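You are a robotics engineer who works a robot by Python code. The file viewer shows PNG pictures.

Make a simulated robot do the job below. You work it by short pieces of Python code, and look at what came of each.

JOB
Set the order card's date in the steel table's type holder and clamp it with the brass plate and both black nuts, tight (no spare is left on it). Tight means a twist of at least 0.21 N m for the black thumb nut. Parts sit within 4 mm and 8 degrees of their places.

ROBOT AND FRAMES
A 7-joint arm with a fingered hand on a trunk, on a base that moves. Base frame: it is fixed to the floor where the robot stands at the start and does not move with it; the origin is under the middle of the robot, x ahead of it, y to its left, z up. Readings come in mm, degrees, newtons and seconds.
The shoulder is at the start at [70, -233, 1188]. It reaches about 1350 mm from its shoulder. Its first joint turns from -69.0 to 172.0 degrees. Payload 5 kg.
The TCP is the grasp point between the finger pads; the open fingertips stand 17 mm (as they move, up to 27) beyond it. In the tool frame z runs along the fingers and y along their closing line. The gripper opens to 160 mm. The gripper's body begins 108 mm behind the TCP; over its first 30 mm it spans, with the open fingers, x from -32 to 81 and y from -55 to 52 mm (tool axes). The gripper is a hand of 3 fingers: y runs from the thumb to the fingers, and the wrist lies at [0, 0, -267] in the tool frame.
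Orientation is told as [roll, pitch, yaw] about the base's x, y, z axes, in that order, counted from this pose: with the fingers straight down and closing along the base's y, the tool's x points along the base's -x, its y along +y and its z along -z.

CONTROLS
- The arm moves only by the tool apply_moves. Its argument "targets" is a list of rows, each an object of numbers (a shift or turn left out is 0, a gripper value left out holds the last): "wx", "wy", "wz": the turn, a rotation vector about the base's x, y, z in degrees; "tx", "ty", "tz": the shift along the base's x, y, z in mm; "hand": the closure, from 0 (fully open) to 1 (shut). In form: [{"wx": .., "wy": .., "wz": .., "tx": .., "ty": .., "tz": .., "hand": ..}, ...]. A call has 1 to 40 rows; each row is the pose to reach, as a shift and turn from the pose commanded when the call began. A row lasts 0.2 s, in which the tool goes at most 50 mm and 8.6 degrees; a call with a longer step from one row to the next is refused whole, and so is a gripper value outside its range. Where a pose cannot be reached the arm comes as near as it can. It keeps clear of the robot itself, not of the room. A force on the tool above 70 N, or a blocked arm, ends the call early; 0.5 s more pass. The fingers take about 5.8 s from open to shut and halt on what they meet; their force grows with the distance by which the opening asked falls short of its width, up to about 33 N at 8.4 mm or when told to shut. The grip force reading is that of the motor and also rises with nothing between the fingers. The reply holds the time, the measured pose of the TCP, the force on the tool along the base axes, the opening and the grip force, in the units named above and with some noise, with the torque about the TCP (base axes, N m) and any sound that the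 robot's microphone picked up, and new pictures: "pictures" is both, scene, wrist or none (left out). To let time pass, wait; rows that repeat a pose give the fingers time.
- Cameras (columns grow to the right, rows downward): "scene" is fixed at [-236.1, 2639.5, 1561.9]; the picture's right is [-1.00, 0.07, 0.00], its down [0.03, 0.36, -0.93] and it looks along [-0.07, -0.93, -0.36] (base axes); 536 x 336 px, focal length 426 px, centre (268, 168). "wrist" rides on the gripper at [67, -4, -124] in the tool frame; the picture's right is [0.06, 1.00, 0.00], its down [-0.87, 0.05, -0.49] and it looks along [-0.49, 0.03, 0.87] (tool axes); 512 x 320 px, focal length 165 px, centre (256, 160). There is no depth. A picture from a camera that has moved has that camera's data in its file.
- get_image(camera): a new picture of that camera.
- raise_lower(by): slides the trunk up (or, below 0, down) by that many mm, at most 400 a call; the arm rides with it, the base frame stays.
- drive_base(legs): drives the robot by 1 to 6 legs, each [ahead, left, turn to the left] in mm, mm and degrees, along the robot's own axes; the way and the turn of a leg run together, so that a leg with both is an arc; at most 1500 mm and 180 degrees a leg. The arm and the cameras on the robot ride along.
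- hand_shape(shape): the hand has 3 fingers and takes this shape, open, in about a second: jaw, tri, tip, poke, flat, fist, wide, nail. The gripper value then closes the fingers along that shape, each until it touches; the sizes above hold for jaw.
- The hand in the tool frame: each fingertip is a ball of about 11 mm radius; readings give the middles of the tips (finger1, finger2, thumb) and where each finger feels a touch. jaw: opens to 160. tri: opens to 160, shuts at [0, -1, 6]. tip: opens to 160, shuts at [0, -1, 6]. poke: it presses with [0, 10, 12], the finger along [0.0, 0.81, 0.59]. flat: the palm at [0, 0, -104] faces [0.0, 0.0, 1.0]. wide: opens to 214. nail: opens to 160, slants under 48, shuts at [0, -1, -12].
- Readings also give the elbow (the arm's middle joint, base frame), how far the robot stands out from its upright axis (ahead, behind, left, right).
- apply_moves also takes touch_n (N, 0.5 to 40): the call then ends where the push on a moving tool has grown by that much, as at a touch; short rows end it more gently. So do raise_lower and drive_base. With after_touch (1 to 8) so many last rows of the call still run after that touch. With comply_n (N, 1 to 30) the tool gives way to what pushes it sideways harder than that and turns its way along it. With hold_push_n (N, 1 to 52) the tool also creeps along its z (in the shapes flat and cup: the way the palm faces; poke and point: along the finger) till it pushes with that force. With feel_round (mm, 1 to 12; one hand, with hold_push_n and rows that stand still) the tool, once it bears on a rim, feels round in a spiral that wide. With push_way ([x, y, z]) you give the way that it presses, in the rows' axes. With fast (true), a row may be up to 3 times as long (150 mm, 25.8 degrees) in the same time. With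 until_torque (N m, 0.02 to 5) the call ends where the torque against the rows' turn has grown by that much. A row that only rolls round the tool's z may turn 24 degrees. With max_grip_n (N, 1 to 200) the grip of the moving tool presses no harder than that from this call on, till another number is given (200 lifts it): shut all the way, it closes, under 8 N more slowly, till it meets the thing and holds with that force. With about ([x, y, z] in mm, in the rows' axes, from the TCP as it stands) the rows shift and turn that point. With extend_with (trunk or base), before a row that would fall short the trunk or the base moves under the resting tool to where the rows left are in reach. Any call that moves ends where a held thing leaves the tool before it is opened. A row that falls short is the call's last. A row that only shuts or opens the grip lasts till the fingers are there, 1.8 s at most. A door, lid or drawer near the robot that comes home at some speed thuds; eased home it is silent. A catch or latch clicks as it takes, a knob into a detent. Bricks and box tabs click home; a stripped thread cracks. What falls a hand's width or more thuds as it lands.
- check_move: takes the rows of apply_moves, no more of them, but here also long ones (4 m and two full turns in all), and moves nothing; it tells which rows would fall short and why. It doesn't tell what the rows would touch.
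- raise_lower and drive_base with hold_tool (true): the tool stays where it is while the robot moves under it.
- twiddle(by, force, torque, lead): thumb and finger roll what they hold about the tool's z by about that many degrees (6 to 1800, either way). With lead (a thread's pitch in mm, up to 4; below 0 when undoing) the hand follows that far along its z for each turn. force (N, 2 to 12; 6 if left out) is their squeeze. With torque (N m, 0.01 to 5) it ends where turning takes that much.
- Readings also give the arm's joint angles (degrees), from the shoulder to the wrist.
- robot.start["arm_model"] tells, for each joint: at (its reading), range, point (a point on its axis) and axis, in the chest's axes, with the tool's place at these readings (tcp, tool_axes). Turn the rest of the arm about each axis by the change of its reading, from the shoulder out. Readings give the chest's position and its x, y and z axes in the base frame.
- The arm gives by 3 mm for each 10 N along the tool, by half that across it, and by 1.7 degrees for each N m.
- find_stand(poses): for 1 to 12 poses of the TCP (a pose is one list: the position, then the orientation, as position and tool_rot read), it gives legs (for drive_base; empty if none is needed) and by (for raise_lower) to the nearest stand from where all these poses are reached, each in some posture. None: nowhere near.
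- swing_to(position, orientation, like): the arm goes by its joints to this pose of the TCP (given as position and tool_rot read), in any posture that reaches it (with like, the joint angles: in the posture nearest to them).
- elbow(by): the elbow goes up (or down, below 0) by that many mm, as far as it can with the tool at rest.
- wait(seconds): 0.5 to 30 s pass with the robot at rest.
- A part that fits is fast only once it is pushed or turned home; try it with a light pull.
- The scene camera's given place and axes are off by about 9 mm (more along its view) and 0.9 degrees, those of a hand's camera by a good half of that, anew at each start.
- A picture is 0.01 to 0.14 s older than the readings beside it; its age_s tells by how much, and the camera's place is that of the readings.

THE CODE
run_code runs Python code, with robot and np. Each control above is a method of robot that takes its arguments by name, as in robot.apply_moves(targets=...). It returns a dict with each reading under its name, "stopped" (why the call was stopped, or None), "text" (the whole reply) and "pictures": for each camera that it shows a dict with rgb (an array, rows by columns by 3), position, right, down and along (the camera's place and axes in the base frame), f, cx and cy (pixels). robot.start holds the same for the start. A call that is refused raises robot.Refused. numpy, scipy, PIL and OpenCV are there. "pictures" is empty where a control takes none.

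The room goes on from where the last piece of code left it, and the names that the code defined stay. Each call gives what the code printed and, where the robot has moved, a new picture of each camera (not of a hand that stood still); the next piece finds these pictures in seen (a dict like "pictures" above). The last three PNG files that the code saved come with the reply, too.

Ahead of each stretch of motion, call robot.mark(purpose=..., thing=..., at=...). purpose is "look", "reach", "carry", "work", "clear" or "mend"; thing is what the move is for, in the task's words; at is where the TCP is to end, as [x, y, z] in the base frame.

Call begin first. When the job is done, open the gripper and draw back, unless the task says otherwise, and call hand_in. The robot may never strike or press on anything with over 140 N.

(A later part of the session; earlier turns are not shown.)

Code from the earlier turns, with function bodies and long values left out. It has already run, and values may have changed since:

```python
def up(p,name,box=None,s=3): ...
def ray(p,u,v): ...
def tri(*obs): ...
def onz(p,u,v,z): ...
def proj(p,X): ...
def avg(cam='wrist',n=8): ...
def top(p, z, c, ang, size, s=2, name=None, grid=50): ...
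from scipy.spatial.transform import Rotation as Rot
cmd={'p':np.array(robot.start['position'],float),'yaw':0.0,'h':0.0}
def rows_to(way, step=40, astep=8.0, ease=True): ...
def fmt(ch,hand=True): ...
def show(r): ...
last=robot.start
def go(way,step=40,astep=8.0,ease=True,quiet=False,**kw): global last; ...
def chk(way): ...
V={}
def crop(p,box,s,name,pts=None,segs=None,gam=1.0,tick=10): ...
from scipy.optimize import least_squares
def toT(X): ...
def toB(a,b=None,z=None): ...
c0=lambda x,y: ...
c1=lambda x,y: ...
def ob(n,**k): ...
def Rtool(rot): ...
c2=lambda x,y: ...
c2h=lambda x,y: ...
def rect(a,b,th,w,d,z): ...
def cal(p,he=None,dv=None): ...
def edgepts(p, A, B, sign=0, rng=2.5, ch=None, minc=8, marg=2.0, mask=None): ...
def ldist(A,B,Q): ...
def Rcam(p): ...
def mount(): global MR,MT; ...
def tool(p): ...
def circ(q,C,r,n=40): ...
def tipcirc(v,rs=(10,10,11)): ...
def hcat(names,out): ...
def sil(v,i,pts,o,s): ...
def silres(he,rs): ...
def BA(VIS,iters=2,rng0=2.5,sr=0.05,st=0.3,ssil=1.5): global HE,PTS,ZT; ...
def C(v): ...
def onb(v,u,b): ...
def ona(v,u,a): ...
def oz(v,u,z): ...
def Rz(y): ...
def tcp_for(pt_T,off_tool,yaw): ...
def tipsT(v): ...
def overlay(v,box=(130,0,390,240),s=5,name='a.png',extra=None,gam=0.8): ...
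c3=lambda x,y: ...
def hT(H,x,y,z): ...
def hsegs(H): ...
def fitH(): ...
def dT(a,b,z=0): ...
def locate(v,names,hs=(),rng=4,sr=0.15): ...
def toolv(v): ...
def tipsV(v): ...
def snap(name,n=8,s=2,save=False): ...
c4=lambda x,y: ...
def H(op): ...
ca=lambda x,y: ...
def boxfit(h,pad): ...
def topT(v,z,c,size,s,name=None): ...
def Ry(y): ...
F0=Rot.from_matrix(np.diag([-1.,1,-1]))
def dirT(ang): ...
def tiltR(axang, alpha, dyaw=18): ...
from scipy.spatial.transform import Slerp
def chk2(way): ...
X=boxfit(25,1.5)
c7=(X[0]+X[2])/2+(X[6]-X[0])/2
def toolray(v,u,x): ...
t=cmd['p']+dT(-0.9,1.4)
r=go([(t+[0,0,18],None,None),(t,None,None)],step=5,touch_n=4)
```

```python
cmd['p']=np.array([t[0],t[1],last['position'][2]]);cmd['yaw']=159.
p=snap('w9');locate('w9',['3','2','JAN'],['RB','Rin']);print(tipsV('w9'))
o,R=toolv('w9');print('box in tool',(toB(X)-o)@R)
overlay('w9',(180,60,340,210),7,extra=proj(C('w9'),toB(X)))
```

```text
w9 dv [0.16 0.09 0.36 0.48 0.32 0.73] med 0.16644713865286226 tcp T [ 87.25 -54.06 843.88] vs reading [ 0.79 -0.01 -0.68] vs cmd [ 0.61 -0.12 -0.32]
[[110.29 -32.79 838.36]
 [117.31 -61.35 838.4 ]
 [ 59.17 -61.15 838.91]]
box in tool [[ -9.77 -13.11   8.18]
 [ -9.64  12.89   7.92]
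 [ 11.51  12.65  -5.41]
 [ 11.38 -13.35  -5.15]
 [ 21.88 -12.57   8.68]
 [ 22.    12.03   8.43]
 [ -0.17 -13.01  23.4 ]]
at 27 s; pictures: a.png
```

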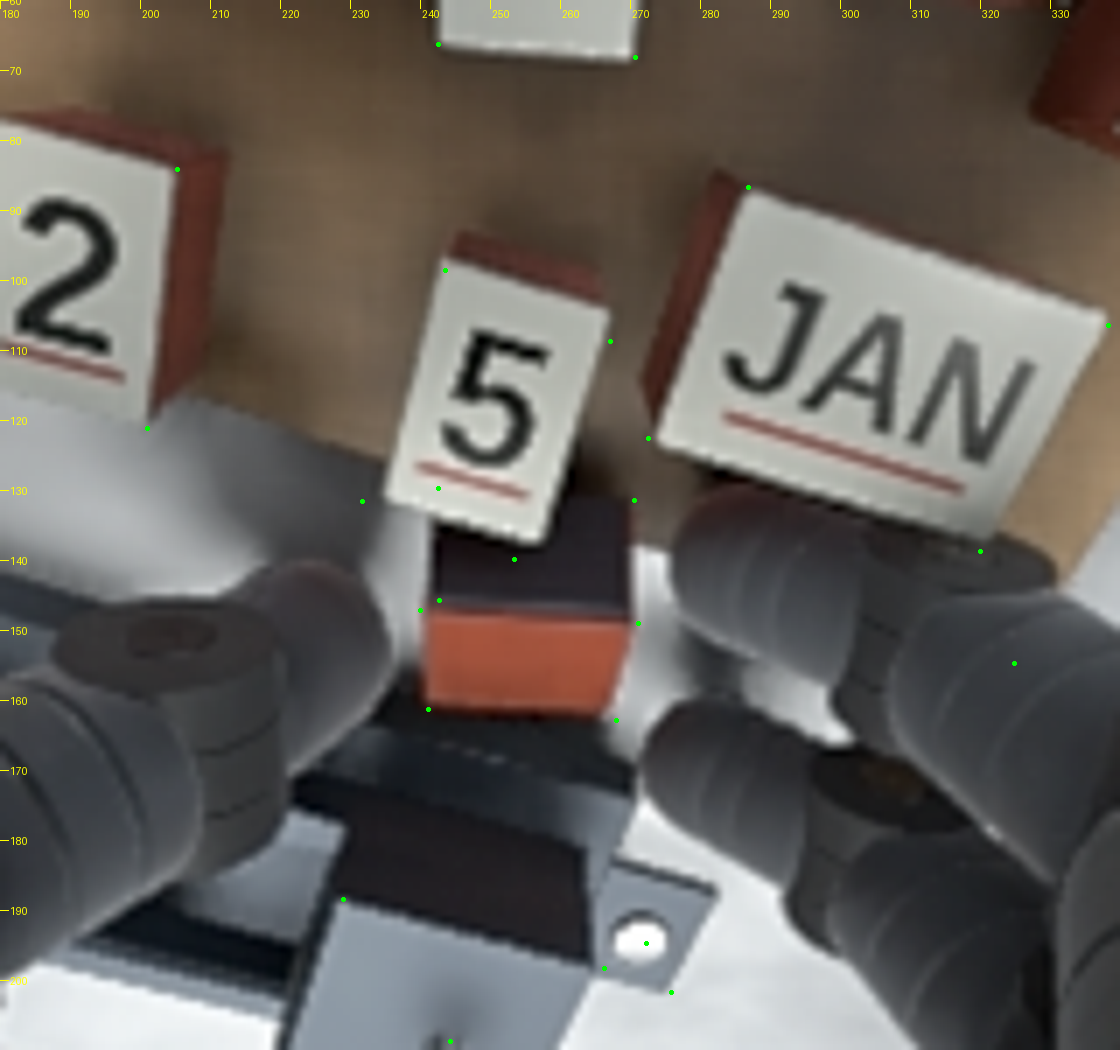

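```python
cmd['R']=Ry(cmd['yaw'])
def TM(R): return (R*F0).as_matrix()
def pt(off): return cmd['p']+TM(cmd['R'])@np.array(off,float)
def go2(way,off=(0,0,0),step=30,astep=7.5,ease=True,quiet=False,tail=(),**kw):
    # way: (place of tool point off, Rotation, hand); tail: extra hand-only rows
    global last
    off=np.array(off,float);pts=[(pt(off),cmd['R'],cmd['h'])]
    for p,R,h in way: pts.append((pts[-1][0] if p is None else np.array(p,float),pts[-1][1] if R is None else R,pts[-1][2] if h is None else h))
    L=[max(np.linalg.norm(b[0]-a[0])/step,np.degrees((b[1]*a[1].inv()).magnitude())/astep,abs(b[2]-a[2])/0.036,1e-6) for a,b in zip(pts[:-1],pts[1:])]
    T=sum(L);cs=np.r_[0,np.cumsum(L)];n=int(np.ceil(T))
    if ease and n>=2: w=np.ones(n+1);w[0]=w[-1]=0.5
    else: w=np.ones(max(n,1))
    ss=np.minimum(np.cumsum(w)/w.sum()*T,cs[-1]);sl=Slerp(cs,Rot.concatenate([q[1] for q in pts]));rs=[]
    for s in ss:
        R=sl(s);rs.append((np.array([np.interp(s,cs,[q[0][i] for q in pts]) for i in range(3)])-TM(R)@off,R,float(np.interp(s,cs,[q[2] for q in pts]))))
    if T<1e-4 and tail: rs0=rs[-1];rs=[]
    else: rs0=rs[-1]
    rs+=[(rs0[0],rs0[1],h) for h in tail]
    hand=any(w_[2] is not None for w_ in way)
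    for i in range(0,len(rs),40):
        ch=rs[i:i+40];rows=[]
        for j,(p,R,h) in enumerate(ch):
            d=dict(zip(['tx','ty','tz','wx','wy','wz'],map(float,np.r_[p-cmd['p'],(R*cmd['R'].inv()).as_rotvec(degrees=True)])))
            if hand or i+j>=len(rs)-len(tail): d['hand']=float(np.clip(h,0,1))
            rows.append(d)
        r=robot.apply_moves(targets=rows,**kw);last=r
        if r['stopped'] or 'hold_push_n' in kw or 'comply_n' in kw:
            m=np.array(r['position'],float);cmd['h']=ch[-1][2]
            if r['stopped'] and "row's line" in r['stopped']:
                P=[cmd['p']]+[c[0] for c in ch];RR=[cmd['R']]+[c[1] for c in ch];best=None
                for k in range(len(P)-1):
                    e=P[k+1]-P[k];u=np.clip((m-P[k])@e/max(e@e,1e-9),0,1);q=P[k]+u*e
                    if best is None or np.linalg.norm(q-m)<best[0]: best=(np.linalg.norm(q-m),q,Slerp([0,1],Rot.concatenate(RR[k:k+2]))(u))
                cmd['p'],cmd['R']=best[1:]
            elif r['stopped']:
                cmd['p']=m;cmd['R']=Rot.from_euler('xyz',r['tool_rot'],degrees=True)
            else:
                cmd['p']=np.r_[ch[-1][0][:2],m[2]];cmd['R']=ch[-1][1]
            show(r);return r
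        cmd['p'],cmd['R'],cmd['h']=ch[-1]
    if not quiet: show(r)
    return r
f1=(14.4,22,5.8)
Rn=Ry(-3)*Rot.from_rotvec(dirT(105.7)*-5,degrees=True)*cmd['R']
print(toT(pt(f1)+TM(Rn)@(np.array([0.6,-23,4.7])-f1)),toT(pt([0.6,-23,4.7])))
r=go2([(pt(f1)+[0,0,0.4],Rn,H(30))],off=f1,astep=3,tail=(1.0,),max_grip_n=15)
p=snap('w10');locate('w10',['3','2','JAN'],['RB','Rin']);print(tipsV('w10'))
overlay('w10',(200,100,320,200),10,extra=proj(C('w10'),toB(X)))
```

```text
[ 63.13 -57.47 835.57] [ 64.34 -59.59 839.5 ]
{'stopped': None, 'clock': 29.7, 'position': [595.3, -7.8, 843.0], 'tool_rot': [5.1, 0.0, 155.9], 'force': [0.5, 0.3, 3.2], 'wrist_torque': [-0.06, 0.02, 0.0], 'opening': 16.4, 'gripper_force': 14.7, 'fingertips': [[15.0, 16.6, 5.7], [-15.0, 5.6, 3.2], [0.0, -23.2, 3.8]], 'joint angles': [119.1, 13.6, -123.6, 120.3, -58.5, 15.0, -54.8]}
{'touch': [[12.5, 10.2, 7.7], [-13.8, 2.8, 9.3], [1.7, -15.0, 5.1]], "joints allow a turn about the tool's z of": [230.0, -120.0]}
w10 dv [ 0.16 -0.08  0.35 -0.66  0.1   0.9 ] med 0.16846746535121138 tcp T [ 86.63 -53.94 843.07] vs reading [-0.68 -0.37 -1.01] vs cmd [ 1.41 -0.83  0.41]
[[100.09 -35.64 838.92]
 [ 95.57 -67.34 840.39]
 [ 64.4  -58.8  837.16]]
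at 30 s; pictures: scene, wrist, a.png
```

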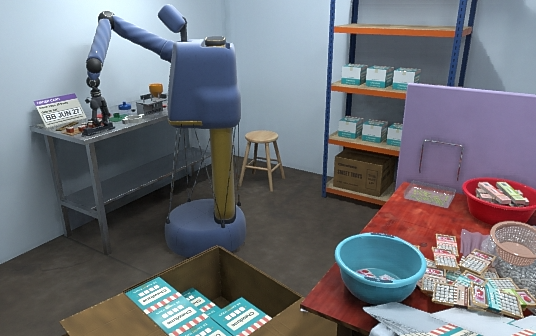

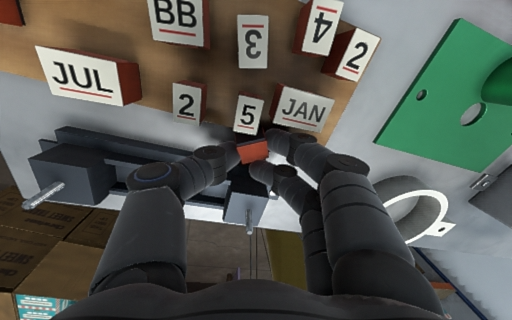

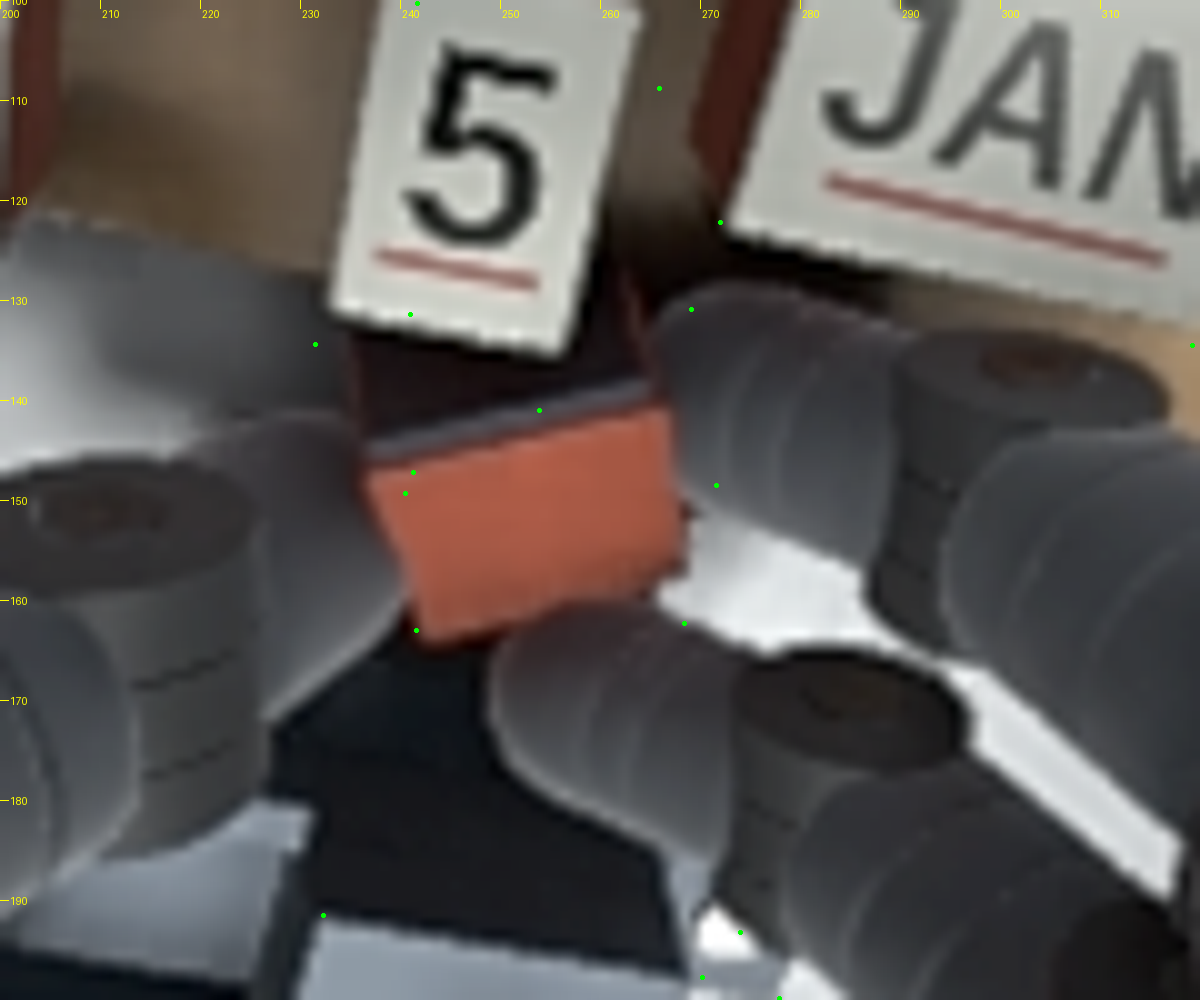

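```python
r=go2([(cmd['p']+dT(0,-1,6),None,None)],step=4)
p=snap('w11');crop(p,(215,110,305,195),7,'t1.png',gam=0.6)
last=robot.wait(seconds=2);show(last)
p=snap('w12');crop(p,(215,110,305,195),7,'t2.png',gam=0.6);hcat(['t1.png','t2.png'],'a.png')
```

```text
{'stopped': None, 'clock': 30.6, 'position': [595.1, -5.3, 847.2], 'tool_rot': [5.0, 0.1, 155.9], 'force': [3.9, -2.8, -0.3], 'wrist_torque': [-0.01, -0.06, 0.05], 'opening': 15.6, 'gripper_force': 15.3, 'fingertips': [[15.0, 16.9, 6.7], [-15.0, 6.9, 3.6], [0.0, -23.2, 3.8]], 'joint angles': [119.4, 13.6, -123.3, 120.4, -58.7, 15.2, -54.6]}
{'touch': [[12.5, 9.3, 5.1], [-16.6, 4.0, 12.6], [4.1, -14.2, 4.9]], "joints allow a turn about the tool's z of": [230.0, -120.0]}
{'stopped': None, 'clock': 32.6, 'position': [595.1, -5.3, 847.2], 'tool_rot': [5.1, 0.2, 155.9], 'force': [3.8, -2.2, -0.1], 'wrist_torque': [-0.03, -0.06, 0.07], 'opening': 15.7, 'gripper_force': 15.3, 'fingertips': [[15.0, 16.9, 6.7], [-15.0, 6.9, 3.6], [0.0, -23.2, 3.8]], 'joint angles': [119.4, 13.6, -123.3, 120.4, -58.7, 15.2, -54.7]}
{'mean force': [3.8, -2.77, -1.06], 'touch': [[13.0, 9.5, 5.6], [-16.3, 4.0, 12.7], [2.9, -12.6, 5.3]]}
at 33 s; pictures: scene, wrist, a.png
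```

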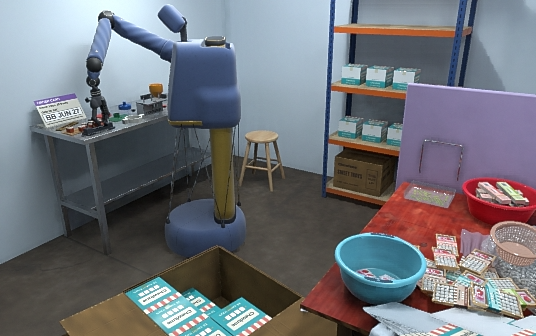

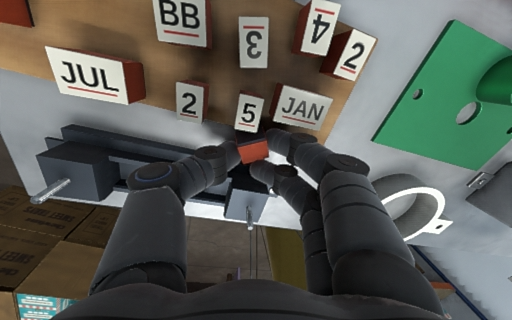

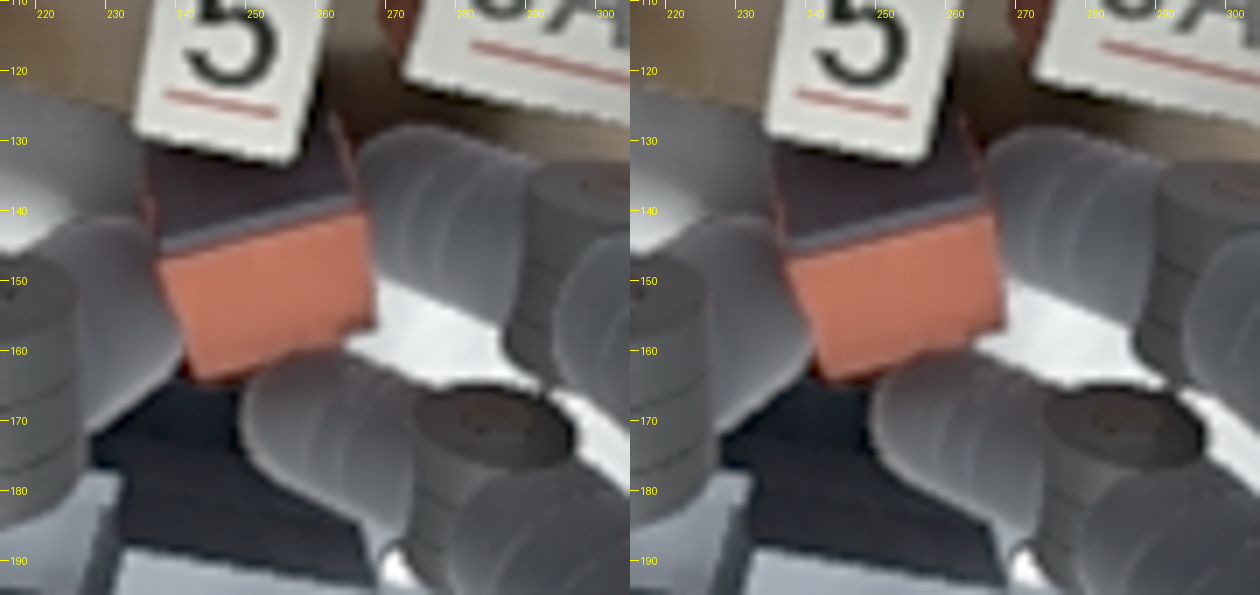

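```python
p0=cmd['p'].copy()
r=go2([(p0+dT(2,1.2,5),None,None),(p0+dT(3,1.2,36),None,None)],step=8)
p=snap('w13');crop(p,(215,105,305,195),10,'a.png',gam=0.6)
```

```text
{'stopped': None, 'clock': 34.1, 'position': [594.5, -8.9, 884.9], 'tool_rot': [5.0, 0.0, 155.8], 'force': [-0.3, -0.8, -0.1], 'wrist_torque': [0.0, 0.01, 0.0], 'opening': 15.5, 'gripper_force': 14.6, 'fingertips': [[15.0, 16.9, 6.7], [-14.7, 5.3, 3.6], [0.0, -23.2, 3.8]], 'joint angles': [122.1, 14.9, -121.5, 121.0, -60.0, 18.5, -54.9]}
{'touch': [[12.9, 10.4, 6.5], [-7.5, 3.0, 7.2], [2.4, -13.5, 4.0]], "joints allow a turn about the tool's z of": [230.0, -120.0]}
at 34 s; pictures: scene, wrist, a.png
```

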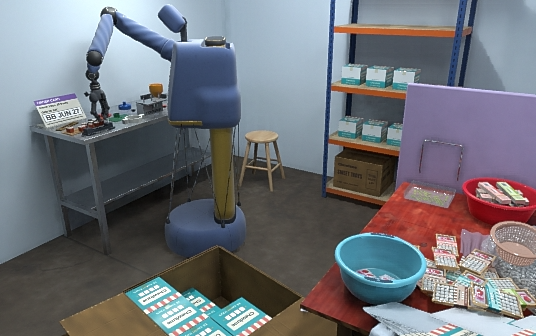

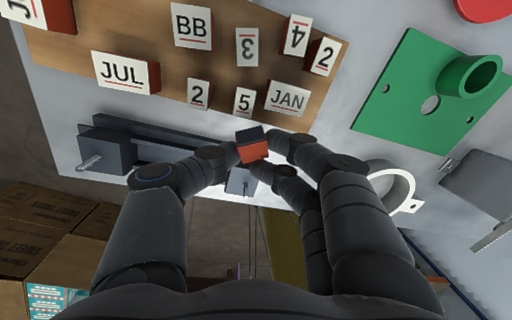

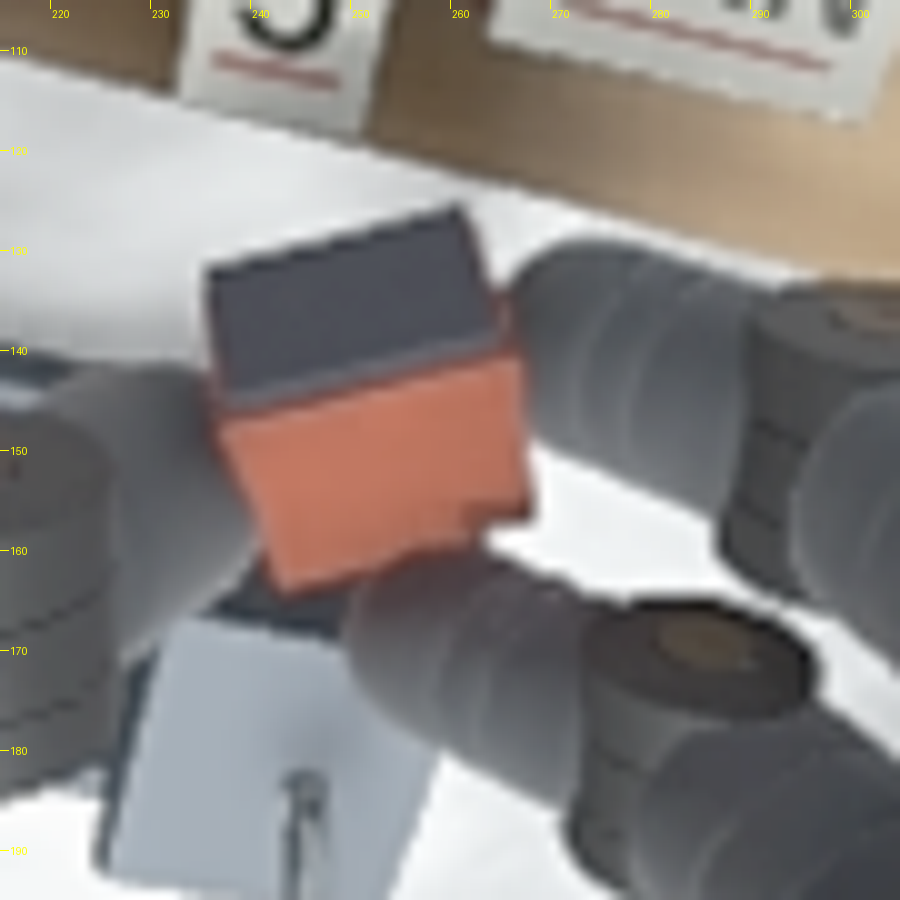

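```python
def boxfit_tool(v,U,x0,h=25.,pad=1.5,idx=range(6)):
    M=np.array([[-13,0,9],[13,0,9],[13,h,9],[-13,h,9],[-12.3,h+pad,-8.3],[12.3,h+pad,-8.3],[-13,0,-9],[13,0,-9]])-[0,h/2,0]
    o,R=toolv(v);idx=list(idx)
    def X(x): return M@Rot.from_euler('xyz',x[3:],degrees=True).as_matrix().T+x[:3]
    s=least_squares(lambda x:(proj(C(v),toB(X(x)[idx]))-U).ravel(),x0);print(s.x,s.fun.std())
    return (toB(X(s.x))-o)@R
o,R=toolv('w13')
B7=boxfit_tool('w13',np.array([(243.3,164.5),(268.7,157),(267.3,139.7),(236.7,147.3),(235.3,131.7),(261,125.2)]),np.r_[toT(o)+[0,6,-8],32,0,30])
print(B7)
def frame(ex,ey):
    ex=ex/np.linalg.norm(ex);ey=ey-ex*(ex@ey);ey/=np.linalg.norm(ey);return np.array([ex,ey,np.cross(ex,ey)]).T
Fp=frame(B7[1]-B7[0],B7[3]-B7[0])
def Rfor(Fw,Fp): return Rot.from_matrix(Fw@Fp.T)*F0.inv()
Fw=(Rot.from_rotvec(dirT(-33)*15,degrees=True)).as_matrix()@frame(dirT(-33),dirT(57))
Rn=Rfor(Fw,Fp);print(Rn.as_euler('xyz',degrees=True))
c=B7.mean(0);print('rel z',((B7-c)@TM(Rn).T)[:,2],((V['w13']['tips']-c)@TM(Rn).T)[:,2])
```

```text
[ 84.61 -48.51 874.31  23.22   3.59  28.14] 0.3296669279489867
[[-11.57 -11.18   6.22]
 [ -4.57  13.57  10.02]
 [ 17.71   8.84  -0.29]
 [ 10.71 -15.91  -4.09]
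 [ 18.54 -19.7   10.96]
 [ 25.17   3.72  14.55]
 [ -5.01 -15.53  22.4 ]
 [  1.99   9.22  26.2 ]]
[10.69 -6.98 94.55]
rel z [  5.19   5.19  11.66  11.66  -4.66  -4.66 -12.19 -12.19] [ 6.66 11.16  3.93]
at 34 s; pictures: none, as the robot has not moved
```

```python
Fw=(Rot.from_rotvec(dirT(-33)*6,degrees=True)).as_matrix()@frame(dirT(-33),dirT(57));Rn=Rfor(Fw,Fp)
robot.mark(purpose='mend',thing='type piece 7',at=(toB(66,126,832)-TM(Rn)@c).tolist())
def mid(R1,R2,u): return Slerp([0,1],Rot.concatenate([R1,R2]))(u)
r=go2([(toB(82,-30,883),mid(cmd['R'],Rn,.1),None),(toB(69,100,880),mid(cmd['R'],Rn,.85),None),(toB(66,126,846),Rn,None)],off=c,step=20,astep=6)
if not r['stopped']: r=go2([(toB(66,126,829),None,None)],off=c,step=3,touch_n=2.5,ease=False)
p=snap('w14');crop(p,(185,75,335,215),7,'a.png',gam=0.7);print(tipsV('w14'),toT(pt(c)))
```

```text
{'stopped': None, 'clock': 37.2, 'position': [749.3, -94.8, 856.4], 'tool_rot': [13.4, -15.3, 94.2], 'force': [-0.4, 0.3, -0.1], 'wrist_torque': [-0.01, 0.02, 0.0], 'opening': 15.6, 'gripper_force': 14.8, 'fingertips': [[15.5, 17.3, 5.9], [-14.7, 5.3, 3.6], [0.0, -23.2, 3.8]], 'joint angles': [110.9, 29.4, -121.4, 97.1, -59.3, 34.0, -26.9]}
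{'touch': [[12.4, 9.8, 6.3], [-7.4, 2.6, 7.6], [3.5, -14.7, 4.8]], "joints allow a turn about the tool's z of": [200.0, -150.0]}
{'stopped': "stopped in row 6: the force on the tool changed by as much as was asked; the commanded pose now lies on the row's line, as far along as the tool got", 'clock': 38.9, 'position': [750.7, -94.4, 845.5], 'tool_rot': [13.2, -15.3, 94.3], 'force': [0.2, 0.3, -0.3], 'wrist_torque': [0.02, -0.03, 0.01], 'opening': 15.5, 'gripper_force': 15.0, 'fingertips': [[15.9, 16.1, 5.9], [-14.7, 5.3, 3.6], [0.0, -23.2, 3.8]], 'joint angles': [110.4, 29.2, -122.0, 97.0, -58.2, 33.4, -26.8]}
{'touch': [[12.7, 8.9, 5.7], [-7.3, 3.5, 7.0], [3.0, -15.9, 5.7]], "joints allow a turn about the tool's z of": [200.0, -150.0], 'stopped in row 6': "the force on the tool changed by as much as was asked; the commanded pose now lies on the row's line, as far along as the tool got"}
[[ 85.76 119.31 839.23]
 [ 56.18 108.3  847.1 ]
 [ 47.42 137.32 836.66]] [ 66.  126.  832.9]
at 39 s; pictures: scene, wrist, a.png
```

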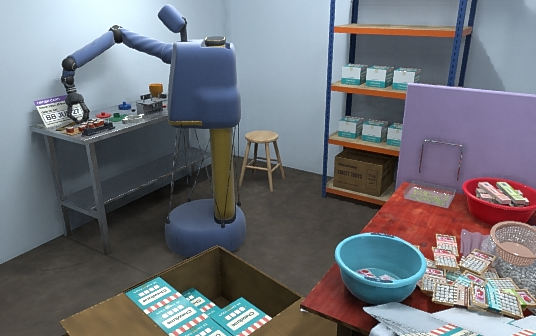

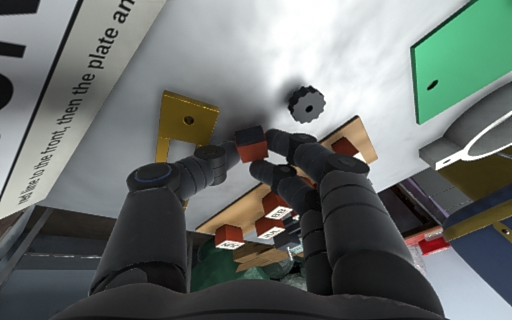

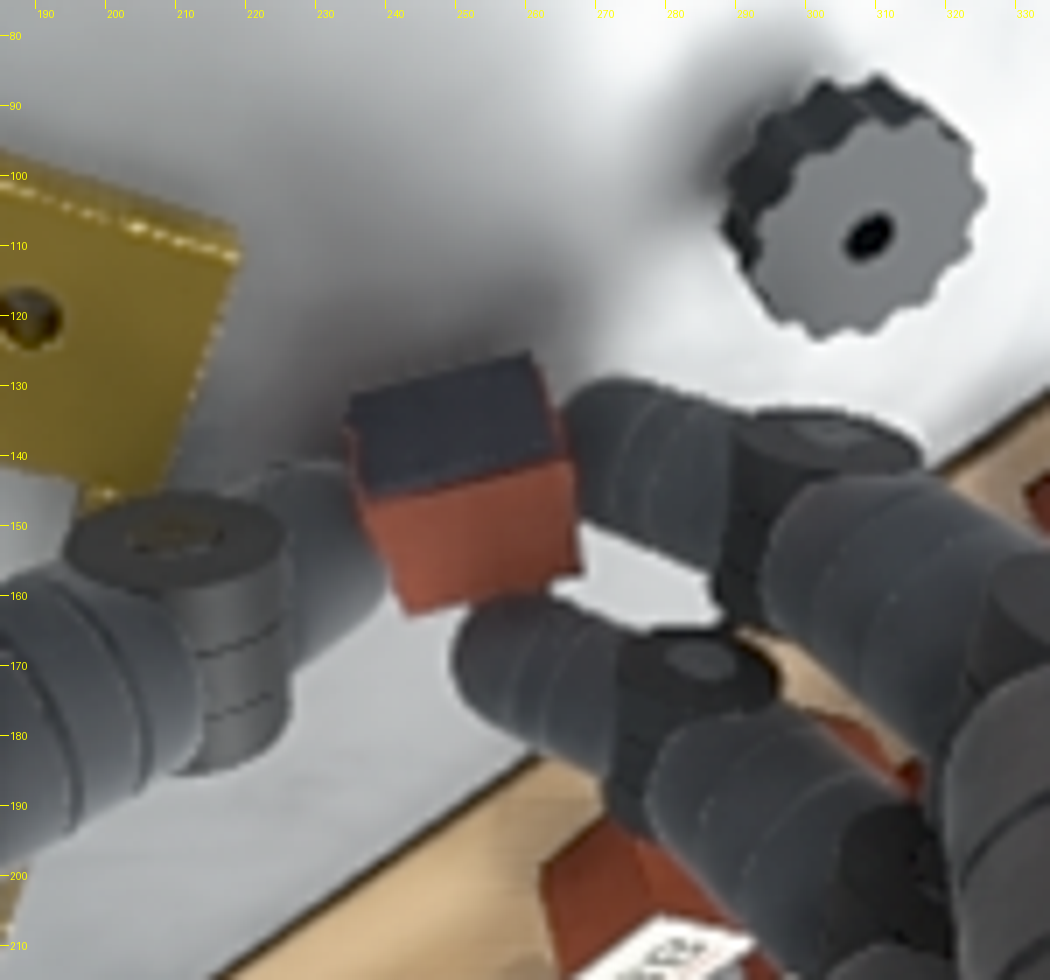

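```python
r=go2([(None,None,None)],tail=(H(38),),quiet=True)
m2=np.array([-7.5,-1,5.5])
robot.mark(purpose='mend',thing='type piece 7',at=(toB(66,126,834)-TM(tiltR(-33,56))@m2).tolist())
r=go2([(pt(m2)+[0,0,14],mid(cmd['R'],tiltR(-33,0),.15),None),(toB(64,123,856),tiltR(-33,0),None),(toB(58,114,850),tiltR(-33,56),None)],off=m2,step=15)
p=snap('w15',save=True);crop(p,(185,75,335,215),7,'a.png',gam=0.7);print(tipsV('w15'))
```

```text
{'stopped': None, 'clock': 43.6, 'position': [746.7, -84.5, 859.8], 'tool_rot': [24.7, 52.0, 140.4], 'force': [-0.1, 0.3, -0.3], 'wrist_torque': [-0.03, 0.0, 0.02], 'opening': 37.4, 'gripper_force': 0.1, 'fingertips': [[15.2, 30.1, 5.7], [-14.7, 30.4, 5.5], [-0.6, -31.2, 5.1]], 'joint angles': [118.1, -17.7, -143.5, 99.0, -83.9, 13.4, -31.4]}
{"joints allow a turn about the tool's z of": [200.0, -40.0]}
[[ 87.21 115.16 875.68]
 [ 86.42  96.5  852.33]
 [ 31.89 128.11 847.75]]
at 44 s; pictures: scene, wrist, w.png, a.png
```

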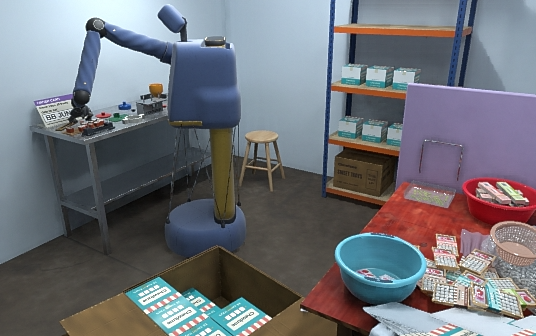

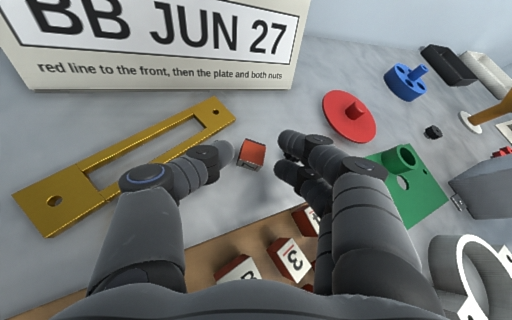

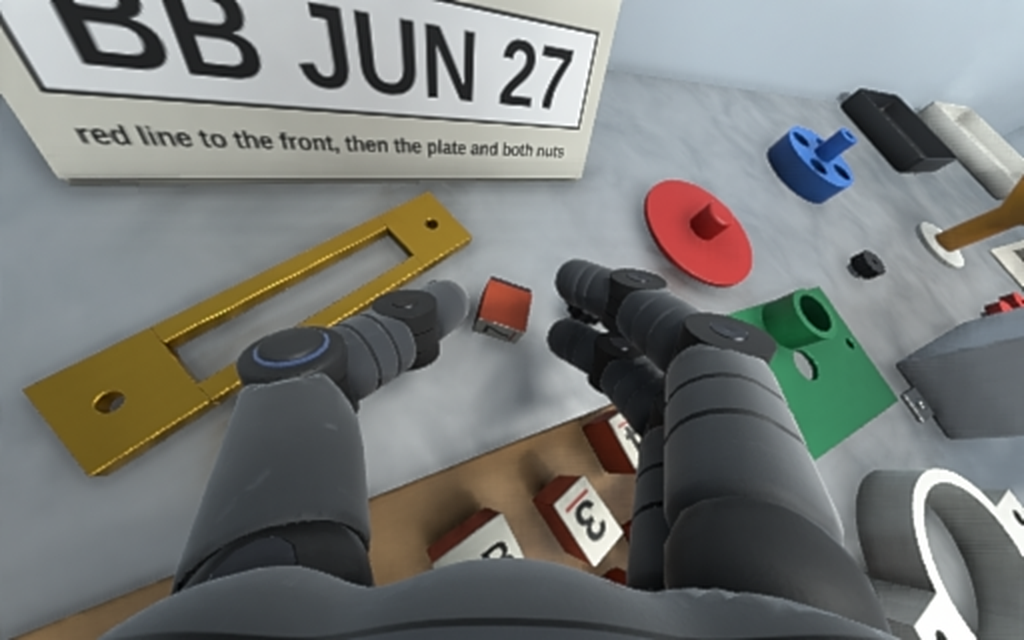

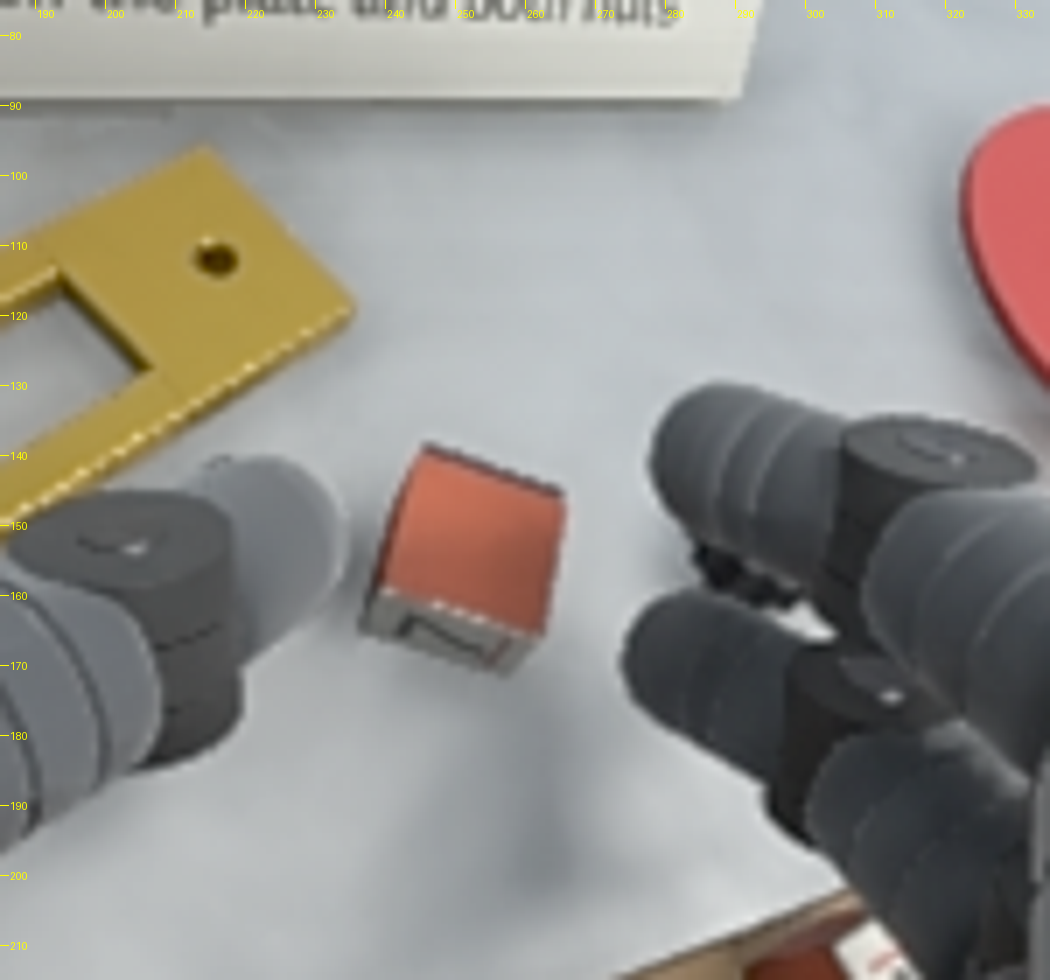

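```python
c15=lambda x,y:(185+x/7,75+y/7)
U=np.array([c15(381,589),c15(546,634),c15(568,503),c15(421,455),c15(360,632),c15(508,677)])
B7=boxfit_tool('w15',U,[66,126,830,0,0,-33],idx=[0,1,2,3,6,7])
print([oz('w15',u,z) for u,z in zip(U,[839]*4+[821]*2)],oz('w15',c15(426,442),838.5),oz('w15',c15(566,490),838.5))
print(toT(toolv('w15')[0])-toT(cmd['p']),(Rot.from_matrix(toolv('w15')[1])*(cmd['R']*F0).inv()).as_rotvec(degrees=True))
print('hole R',oz('w15',c15(216,259),826),oz('w7',(1306/3,377/3),826),oz('w2',(403/3,186/3),826))
R=tiltR(-33,56);o=toB(65,124,833.5)-TM(R)@m2
print(toT(o+np.array([[-15,44,-16],[-15,58,-54],[0,-41,-21],[0,-62,-58],[-35,0,-108],[-32,-55,-110]])@TM(R).T))
```

```text
[ 70.79 128.96 821.7   -0.61  -0.98 -31.56] 0.2252867698677722
[array([ 49.66, 121.95, 839.  ]), array([ 71.75, 109.73, 839.  ]), array([ 83.5 , 129.59, 839.  ]), array([ 62.72, 141.91, 839.  ]), array([ 50.5 , 122.33, 821.  ]), array([ 71.62, 109.39, 821.  ])] [ 64.49 144.23 838.5 ] [ 84.35 131.97 838.5 ]
[ 0.71 -1.21 -0.11] [ 0.01  0.14 -0.28]
hole R [ 45.35 190.83 826.  ] [ 50.32 181.31 826.  ] [ 50.48 181.93 826.  ]
[[ 95.19  87.66 851.14]
 [ 90.52  56.01 875.97]
 [ 17.59 125.1  843.98]
 [-17.84 107.21 859.29]
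 [ 13.81  27.82 875.54]
 [-36.05  48.79 864.94]]
at 44 s; pictures: none, as the robot has not moved
```

```python
hR=toT(tri((C('w7'),1306/3,377/3),(C('w2'),403/3,186/3),(C('w1'),394/3,209/3),(C('w6'),1270/3,582/3))[0])
hL=toT(tri((C('w4'),1033/3,380/3),(C('w3'),1003/3,357/3),(C('w1'),539/3,441/3),(C('w6'),1459/3,275/3))[0]);print(hR,hL,np.linalg.norm(hR-hL))
for v,u in (('w7',(1306/3,377/3)),('w2',(403/3,186/3)),('w1',(394/3,209/3)),('w6',(1270/3,582/3)),('w14',(185+30/7,75+318/7)),('w15',c15(216,259))): print(v,oz(v,u,hR[2]))
print(oz('w15',(109/2,402/2),hL[2]))
overlay('w15',(0,60,470,320),3,extra=proj(C('w15'),toB(np.array([hR,hL]))))
```

```text
[ 50.34 181.95 826.3 ] [-88.83 123.86 827.5 ] 150.81342778413332
w7 [ 50.34 180.95 826.3 ]
w2 [ 50.52 181.71 826.3 ]
w1 [ 50.5  182.07 826.3 ]
w6 [ 50.14 183.05 826.3 ]
w14 [ 48.37 179.74 826.3 ]
w15 [ 45.25 190.63 826.3 ]
[-89.93 124.17 827.5 ]
at 44 s; pictures: a.png
```

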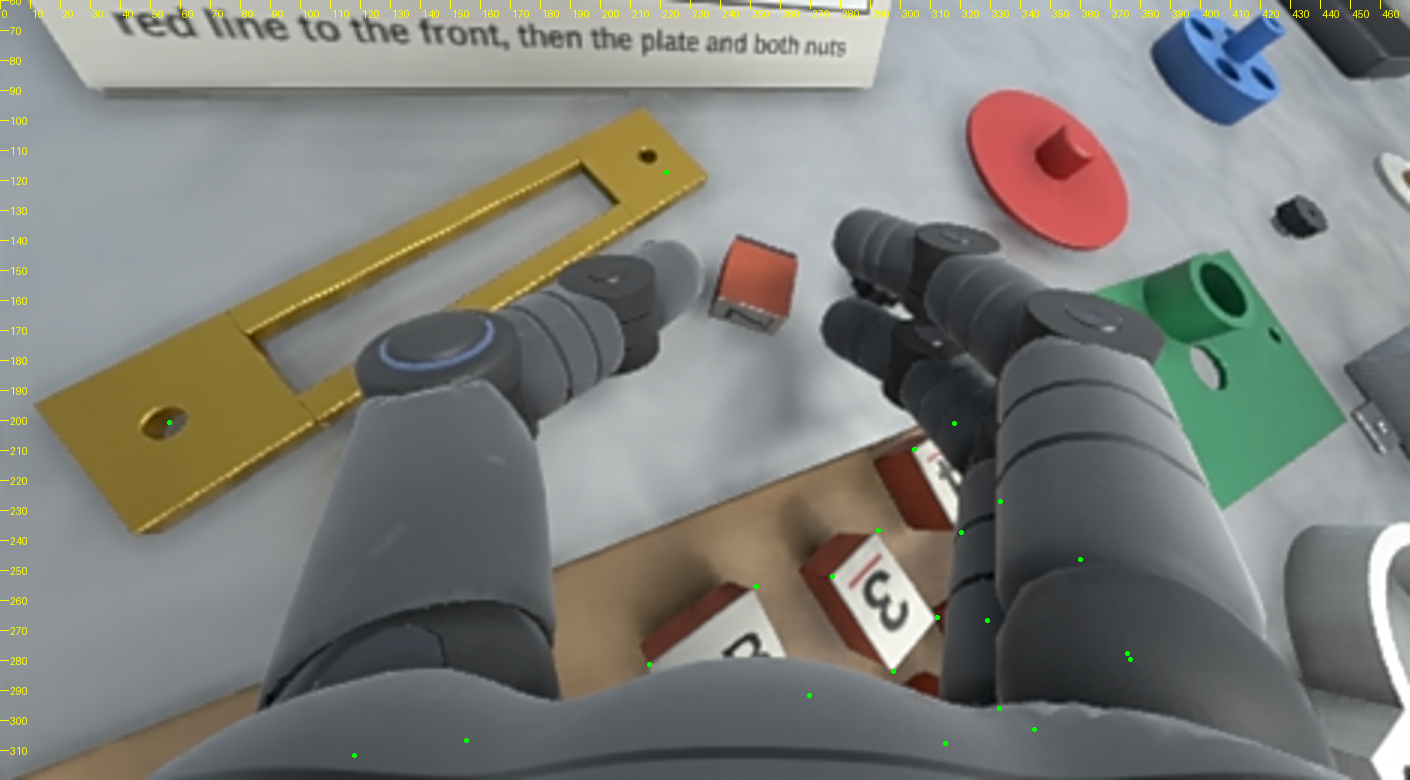

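```python
R56=tiltR(-30,56,20);m2=np.array([-7.5,-1.5,5.3])
r=go2([(toB(64.3,124.7,841),R56,H(32)),(toB(64.9,125.7,834.3),R56,H(29))],off=m2,step=5,touch_n=4)
p=snap('w16');print(tipsV('w16'));crop(p,(205,105,305,205),7,'t1.png',gam=0.7)
if not r['stopped']:
    r=go2([(None,None,None)],tail=(1.0,),max_grip_n=15)
p=snap('w17');print(tipsV('w17'));crop(p,(205,105,305,205),7,'t2.png',gam=0.7);hcat(['t1.png','t2.png'],'a.png')
```

```text
{'stopped': None, 'clock': 45.3, 'position': [751.8, -95.9, 844.2], 'tool_rot': [26.6, 51.1, 146.1], 'force': [-0.2, 0.0, 0.0], 'wrist_torque': [-0.02, 0.03, 0.01], 'opening': 27.7, 'gripper_force': 0.0, 'fingertips': [[15.1, 24.7, 7.4], [-15.0, 24.7, 7.6], [0.3, -25.6, 6.0]], 'joint angles': [117.4, -17.0, -144.7, 100.8, -82.1, 9.6, -33.0]}
{'touch': [None, None, [-7.2, -29.0, 18.2]], "joints allow a turn about the tool's z of": [200.0, -140.0]}
[[ 88.72 132.31 858.7 ]
 [ 89.7  113.55 835.18]
 [ 42.85 137.42 833.78]]
{'stopped': None, 'clock': 47.0, 'position': [752.8, -96.4, 843.9], 'tool_rot': [26.6, 51.1, 146.1], 'force': [0.1, -0.5, 0.3], 'wrist_torque': [-0.02, 0.0, 0.0], 'opening': 13.1, 'gripper_force': 7.8, 'fingertips': [[14.7, 5.5, 4.2], [-14.9, 20.9, 7.3], [-0.4, -20.3, 4.8]], 'joint angles': [117.4, -17.0, -144.7, 100.7, -82.1, 9.6, -33.0]}
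{'mean force': [-0.08, -0.14, 0.37], 'touch': [None, [-11.6, 14.5, 7.6], [-3.8, -11.6, 5.4]], "joints allow a turn about the tool's z of": [200.0, -140.0]}
[[ 69.63 136.14 854.36]
 [ 85.81 115.04 833.96]
 [ 46.88 134.98 835.  ]]
at 47 s; pictures: scene, wrist, a.png
```

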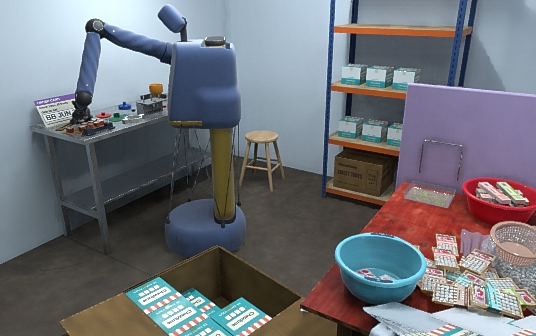

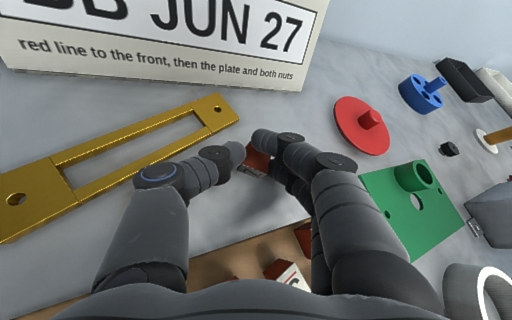

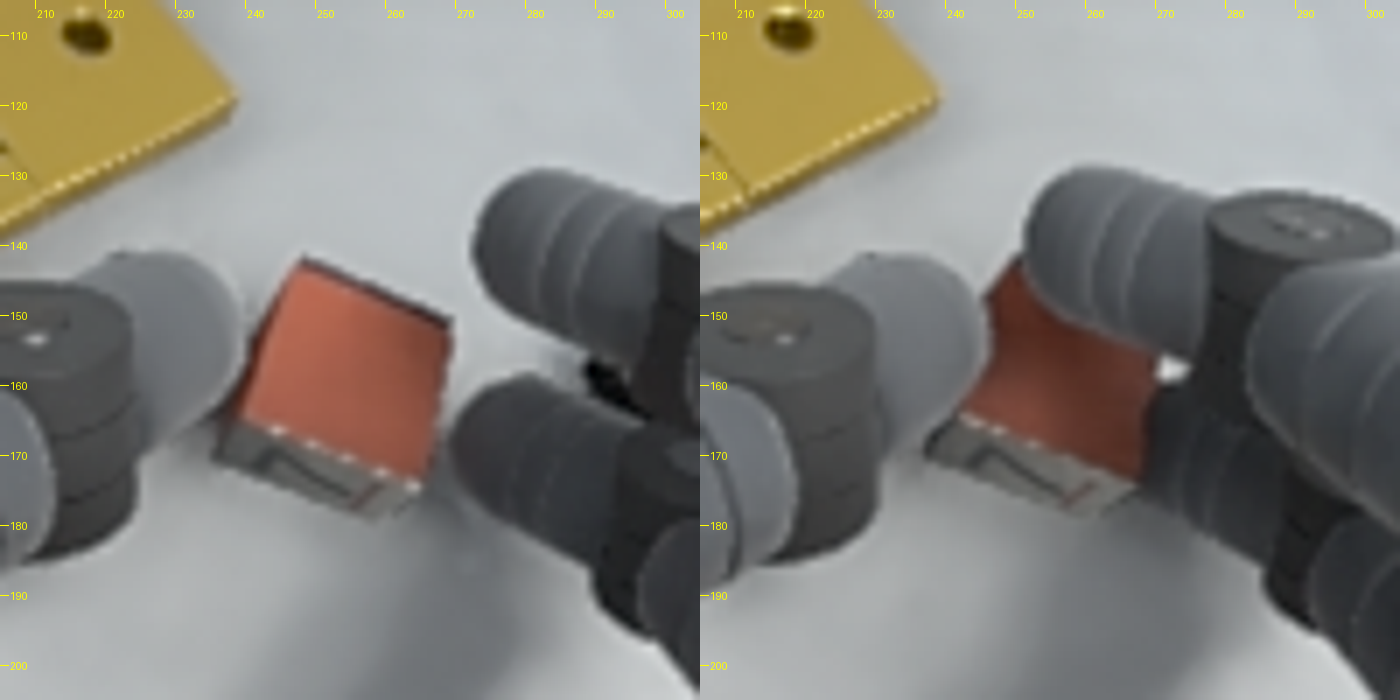

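```python
robot.mark(purpose='mend',thing='type piece 7',at=(toB(61,118,841)-TM(tiltR(-30,-17,20))@m2).tolist())
r=go2([(toB(64.9,125.7,838),tiltR(-30,52,20),1.0),(toB(63,122,845),tiltR(-30,25,20),1.0),(toB(61,118,845),tiltR(-30,-17,20),1.0)],off=m2,step=4,astep=7,max_grip_n=24)
p=snap('w18');print(tipsV('w18'));crop(p,(195,85,325,205),8,'a.png',gam=0.7)
```

```text
{'stopped': None, 'clock': 49.8, 'position': [752.9, -96.0, 847.7], 'tool_rot': [-6.1, -15.9, 134.0], 'force': [0.5, -0.8, -0.2], 'wrist_torque': [-0.03, 0.01, -0.01], 'opening': 9.0, 'gripper_force': 23.9, 'fingertips': [[15.4, -4.1, 1.1], [-14.5, 22.1, 7.6], [-0.2, -16.7, 3.5]], 'joint angles': [112.1, 32.2, -122.7, 102.8, -53.0, 25.0, -60.7]}
{'touch': [None, [-12.2, 16.0, 6.8], [-2.9, -9.1, 4.3]], "joints allow a turn about the tool's z of": [240.0, -120.0]}
[[ 62.15 140.85 843.17]
 [ 82.13 105.88 842.7 ]
 [ 47.05 127.84 846.39]]
at 50 s; pictures: scene, wrist, a.png
```

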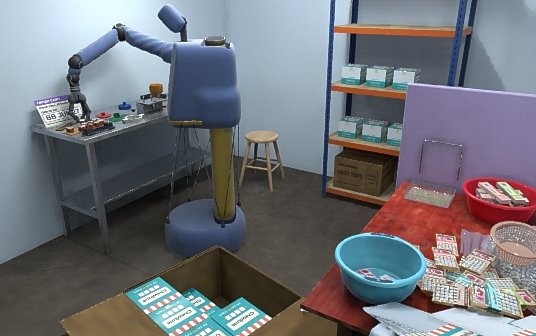

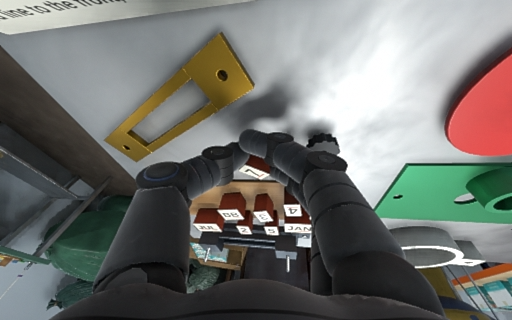

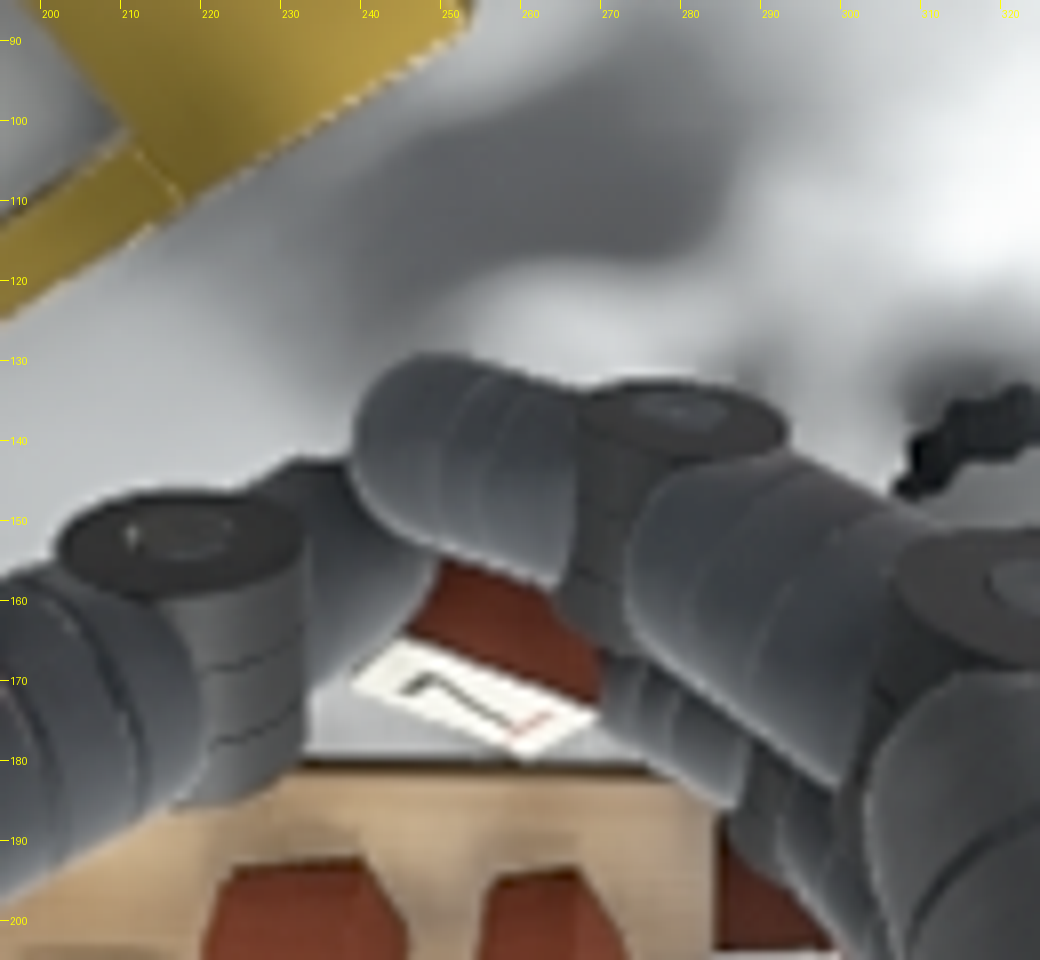

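```python
def labelpose(v,w,x0,U=None,prior=None,edges=(0,1,2,3),rng=1.5):
    # x: label centre (table frame) and euler; corners FL,FR,BR,BL
    M=rect(0,0,0,w-.76,25.24,0);q=C(v);x0=np.array(x0,float)
    prior=np.array(prior if prior is not None else [5,5,2,10,10,20.])
    def X(x): return M@Rot.from_euler('xyz',x[3:],degrees=True).as_matrix().T+x[:3]
    x=x0.copy()
    if U is not None: x=least_squares(lambda x:np.r_[(proj(q,toB(X(x)))-U).ravel()/.5,(x-x0)/prior],x).x
    for it in range(3):
        Uc=proj(q,toB(X(x)));E=[(i,edgepts(V[v],Uc[i],Uc[(i+1)%4],-1,rng if it==0 else 1.3,ch=[0,0.3,0.7],minc=12)) for i in edges]
        def res(x):
            Uc=proj(q,toB(X(x)));return np.r_[np.concatenate([ldist(Uc[i],Uc[(i+1)%4],Q)-.37 for i,Q in E])/.4,(x-x0)/prior]
        s=least_squares(res,x,loss='soft_l1');x=s.x
    print(v,'label',x,'sd',np.sqrt(np.diag(np.linalg.inv(s.jac.T@s.jac))),'med',np.median(np.abs(s.fun))*.4)
    return x,proj(q,toB(X(x)))
x,Uc=labelpose('w18',18,[60,112,853,0,-17,60],U=np.array([(260.7,180),(270.7,173.8),(244.7,164.5),(238.2,170.3)]),prior=[4,4,3,10,10,20])
Rp=Rot.from_euler('xyz',x[3:],degrees=True).as_matrix();print(rect(0,0,0,17.3,25.3,-27)@Rp.T+x[:3])
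print((tipsV('w18')-x[:3])@Rp)
```

```text
w18 label [ 60.76 108.82 851.65   3.47 -17.02  53.74] sd [0.59 2.06 1.81 1.87 0.65 2.57] med 0.08888438607010629
[[ 69.53 102.19 822.62]
 [ 79.31 115.52 827.68]
 [ 58.68 130.1  829.14]
 [ 48.9  116.76 824.08]]
[[ 23.01  16.83 -16.96]
 [  7.21 -19.64 -10.39]
 [  5.37  21.83  -8.48]]
at 50 s; pictures: none, as the robot has not moved
```

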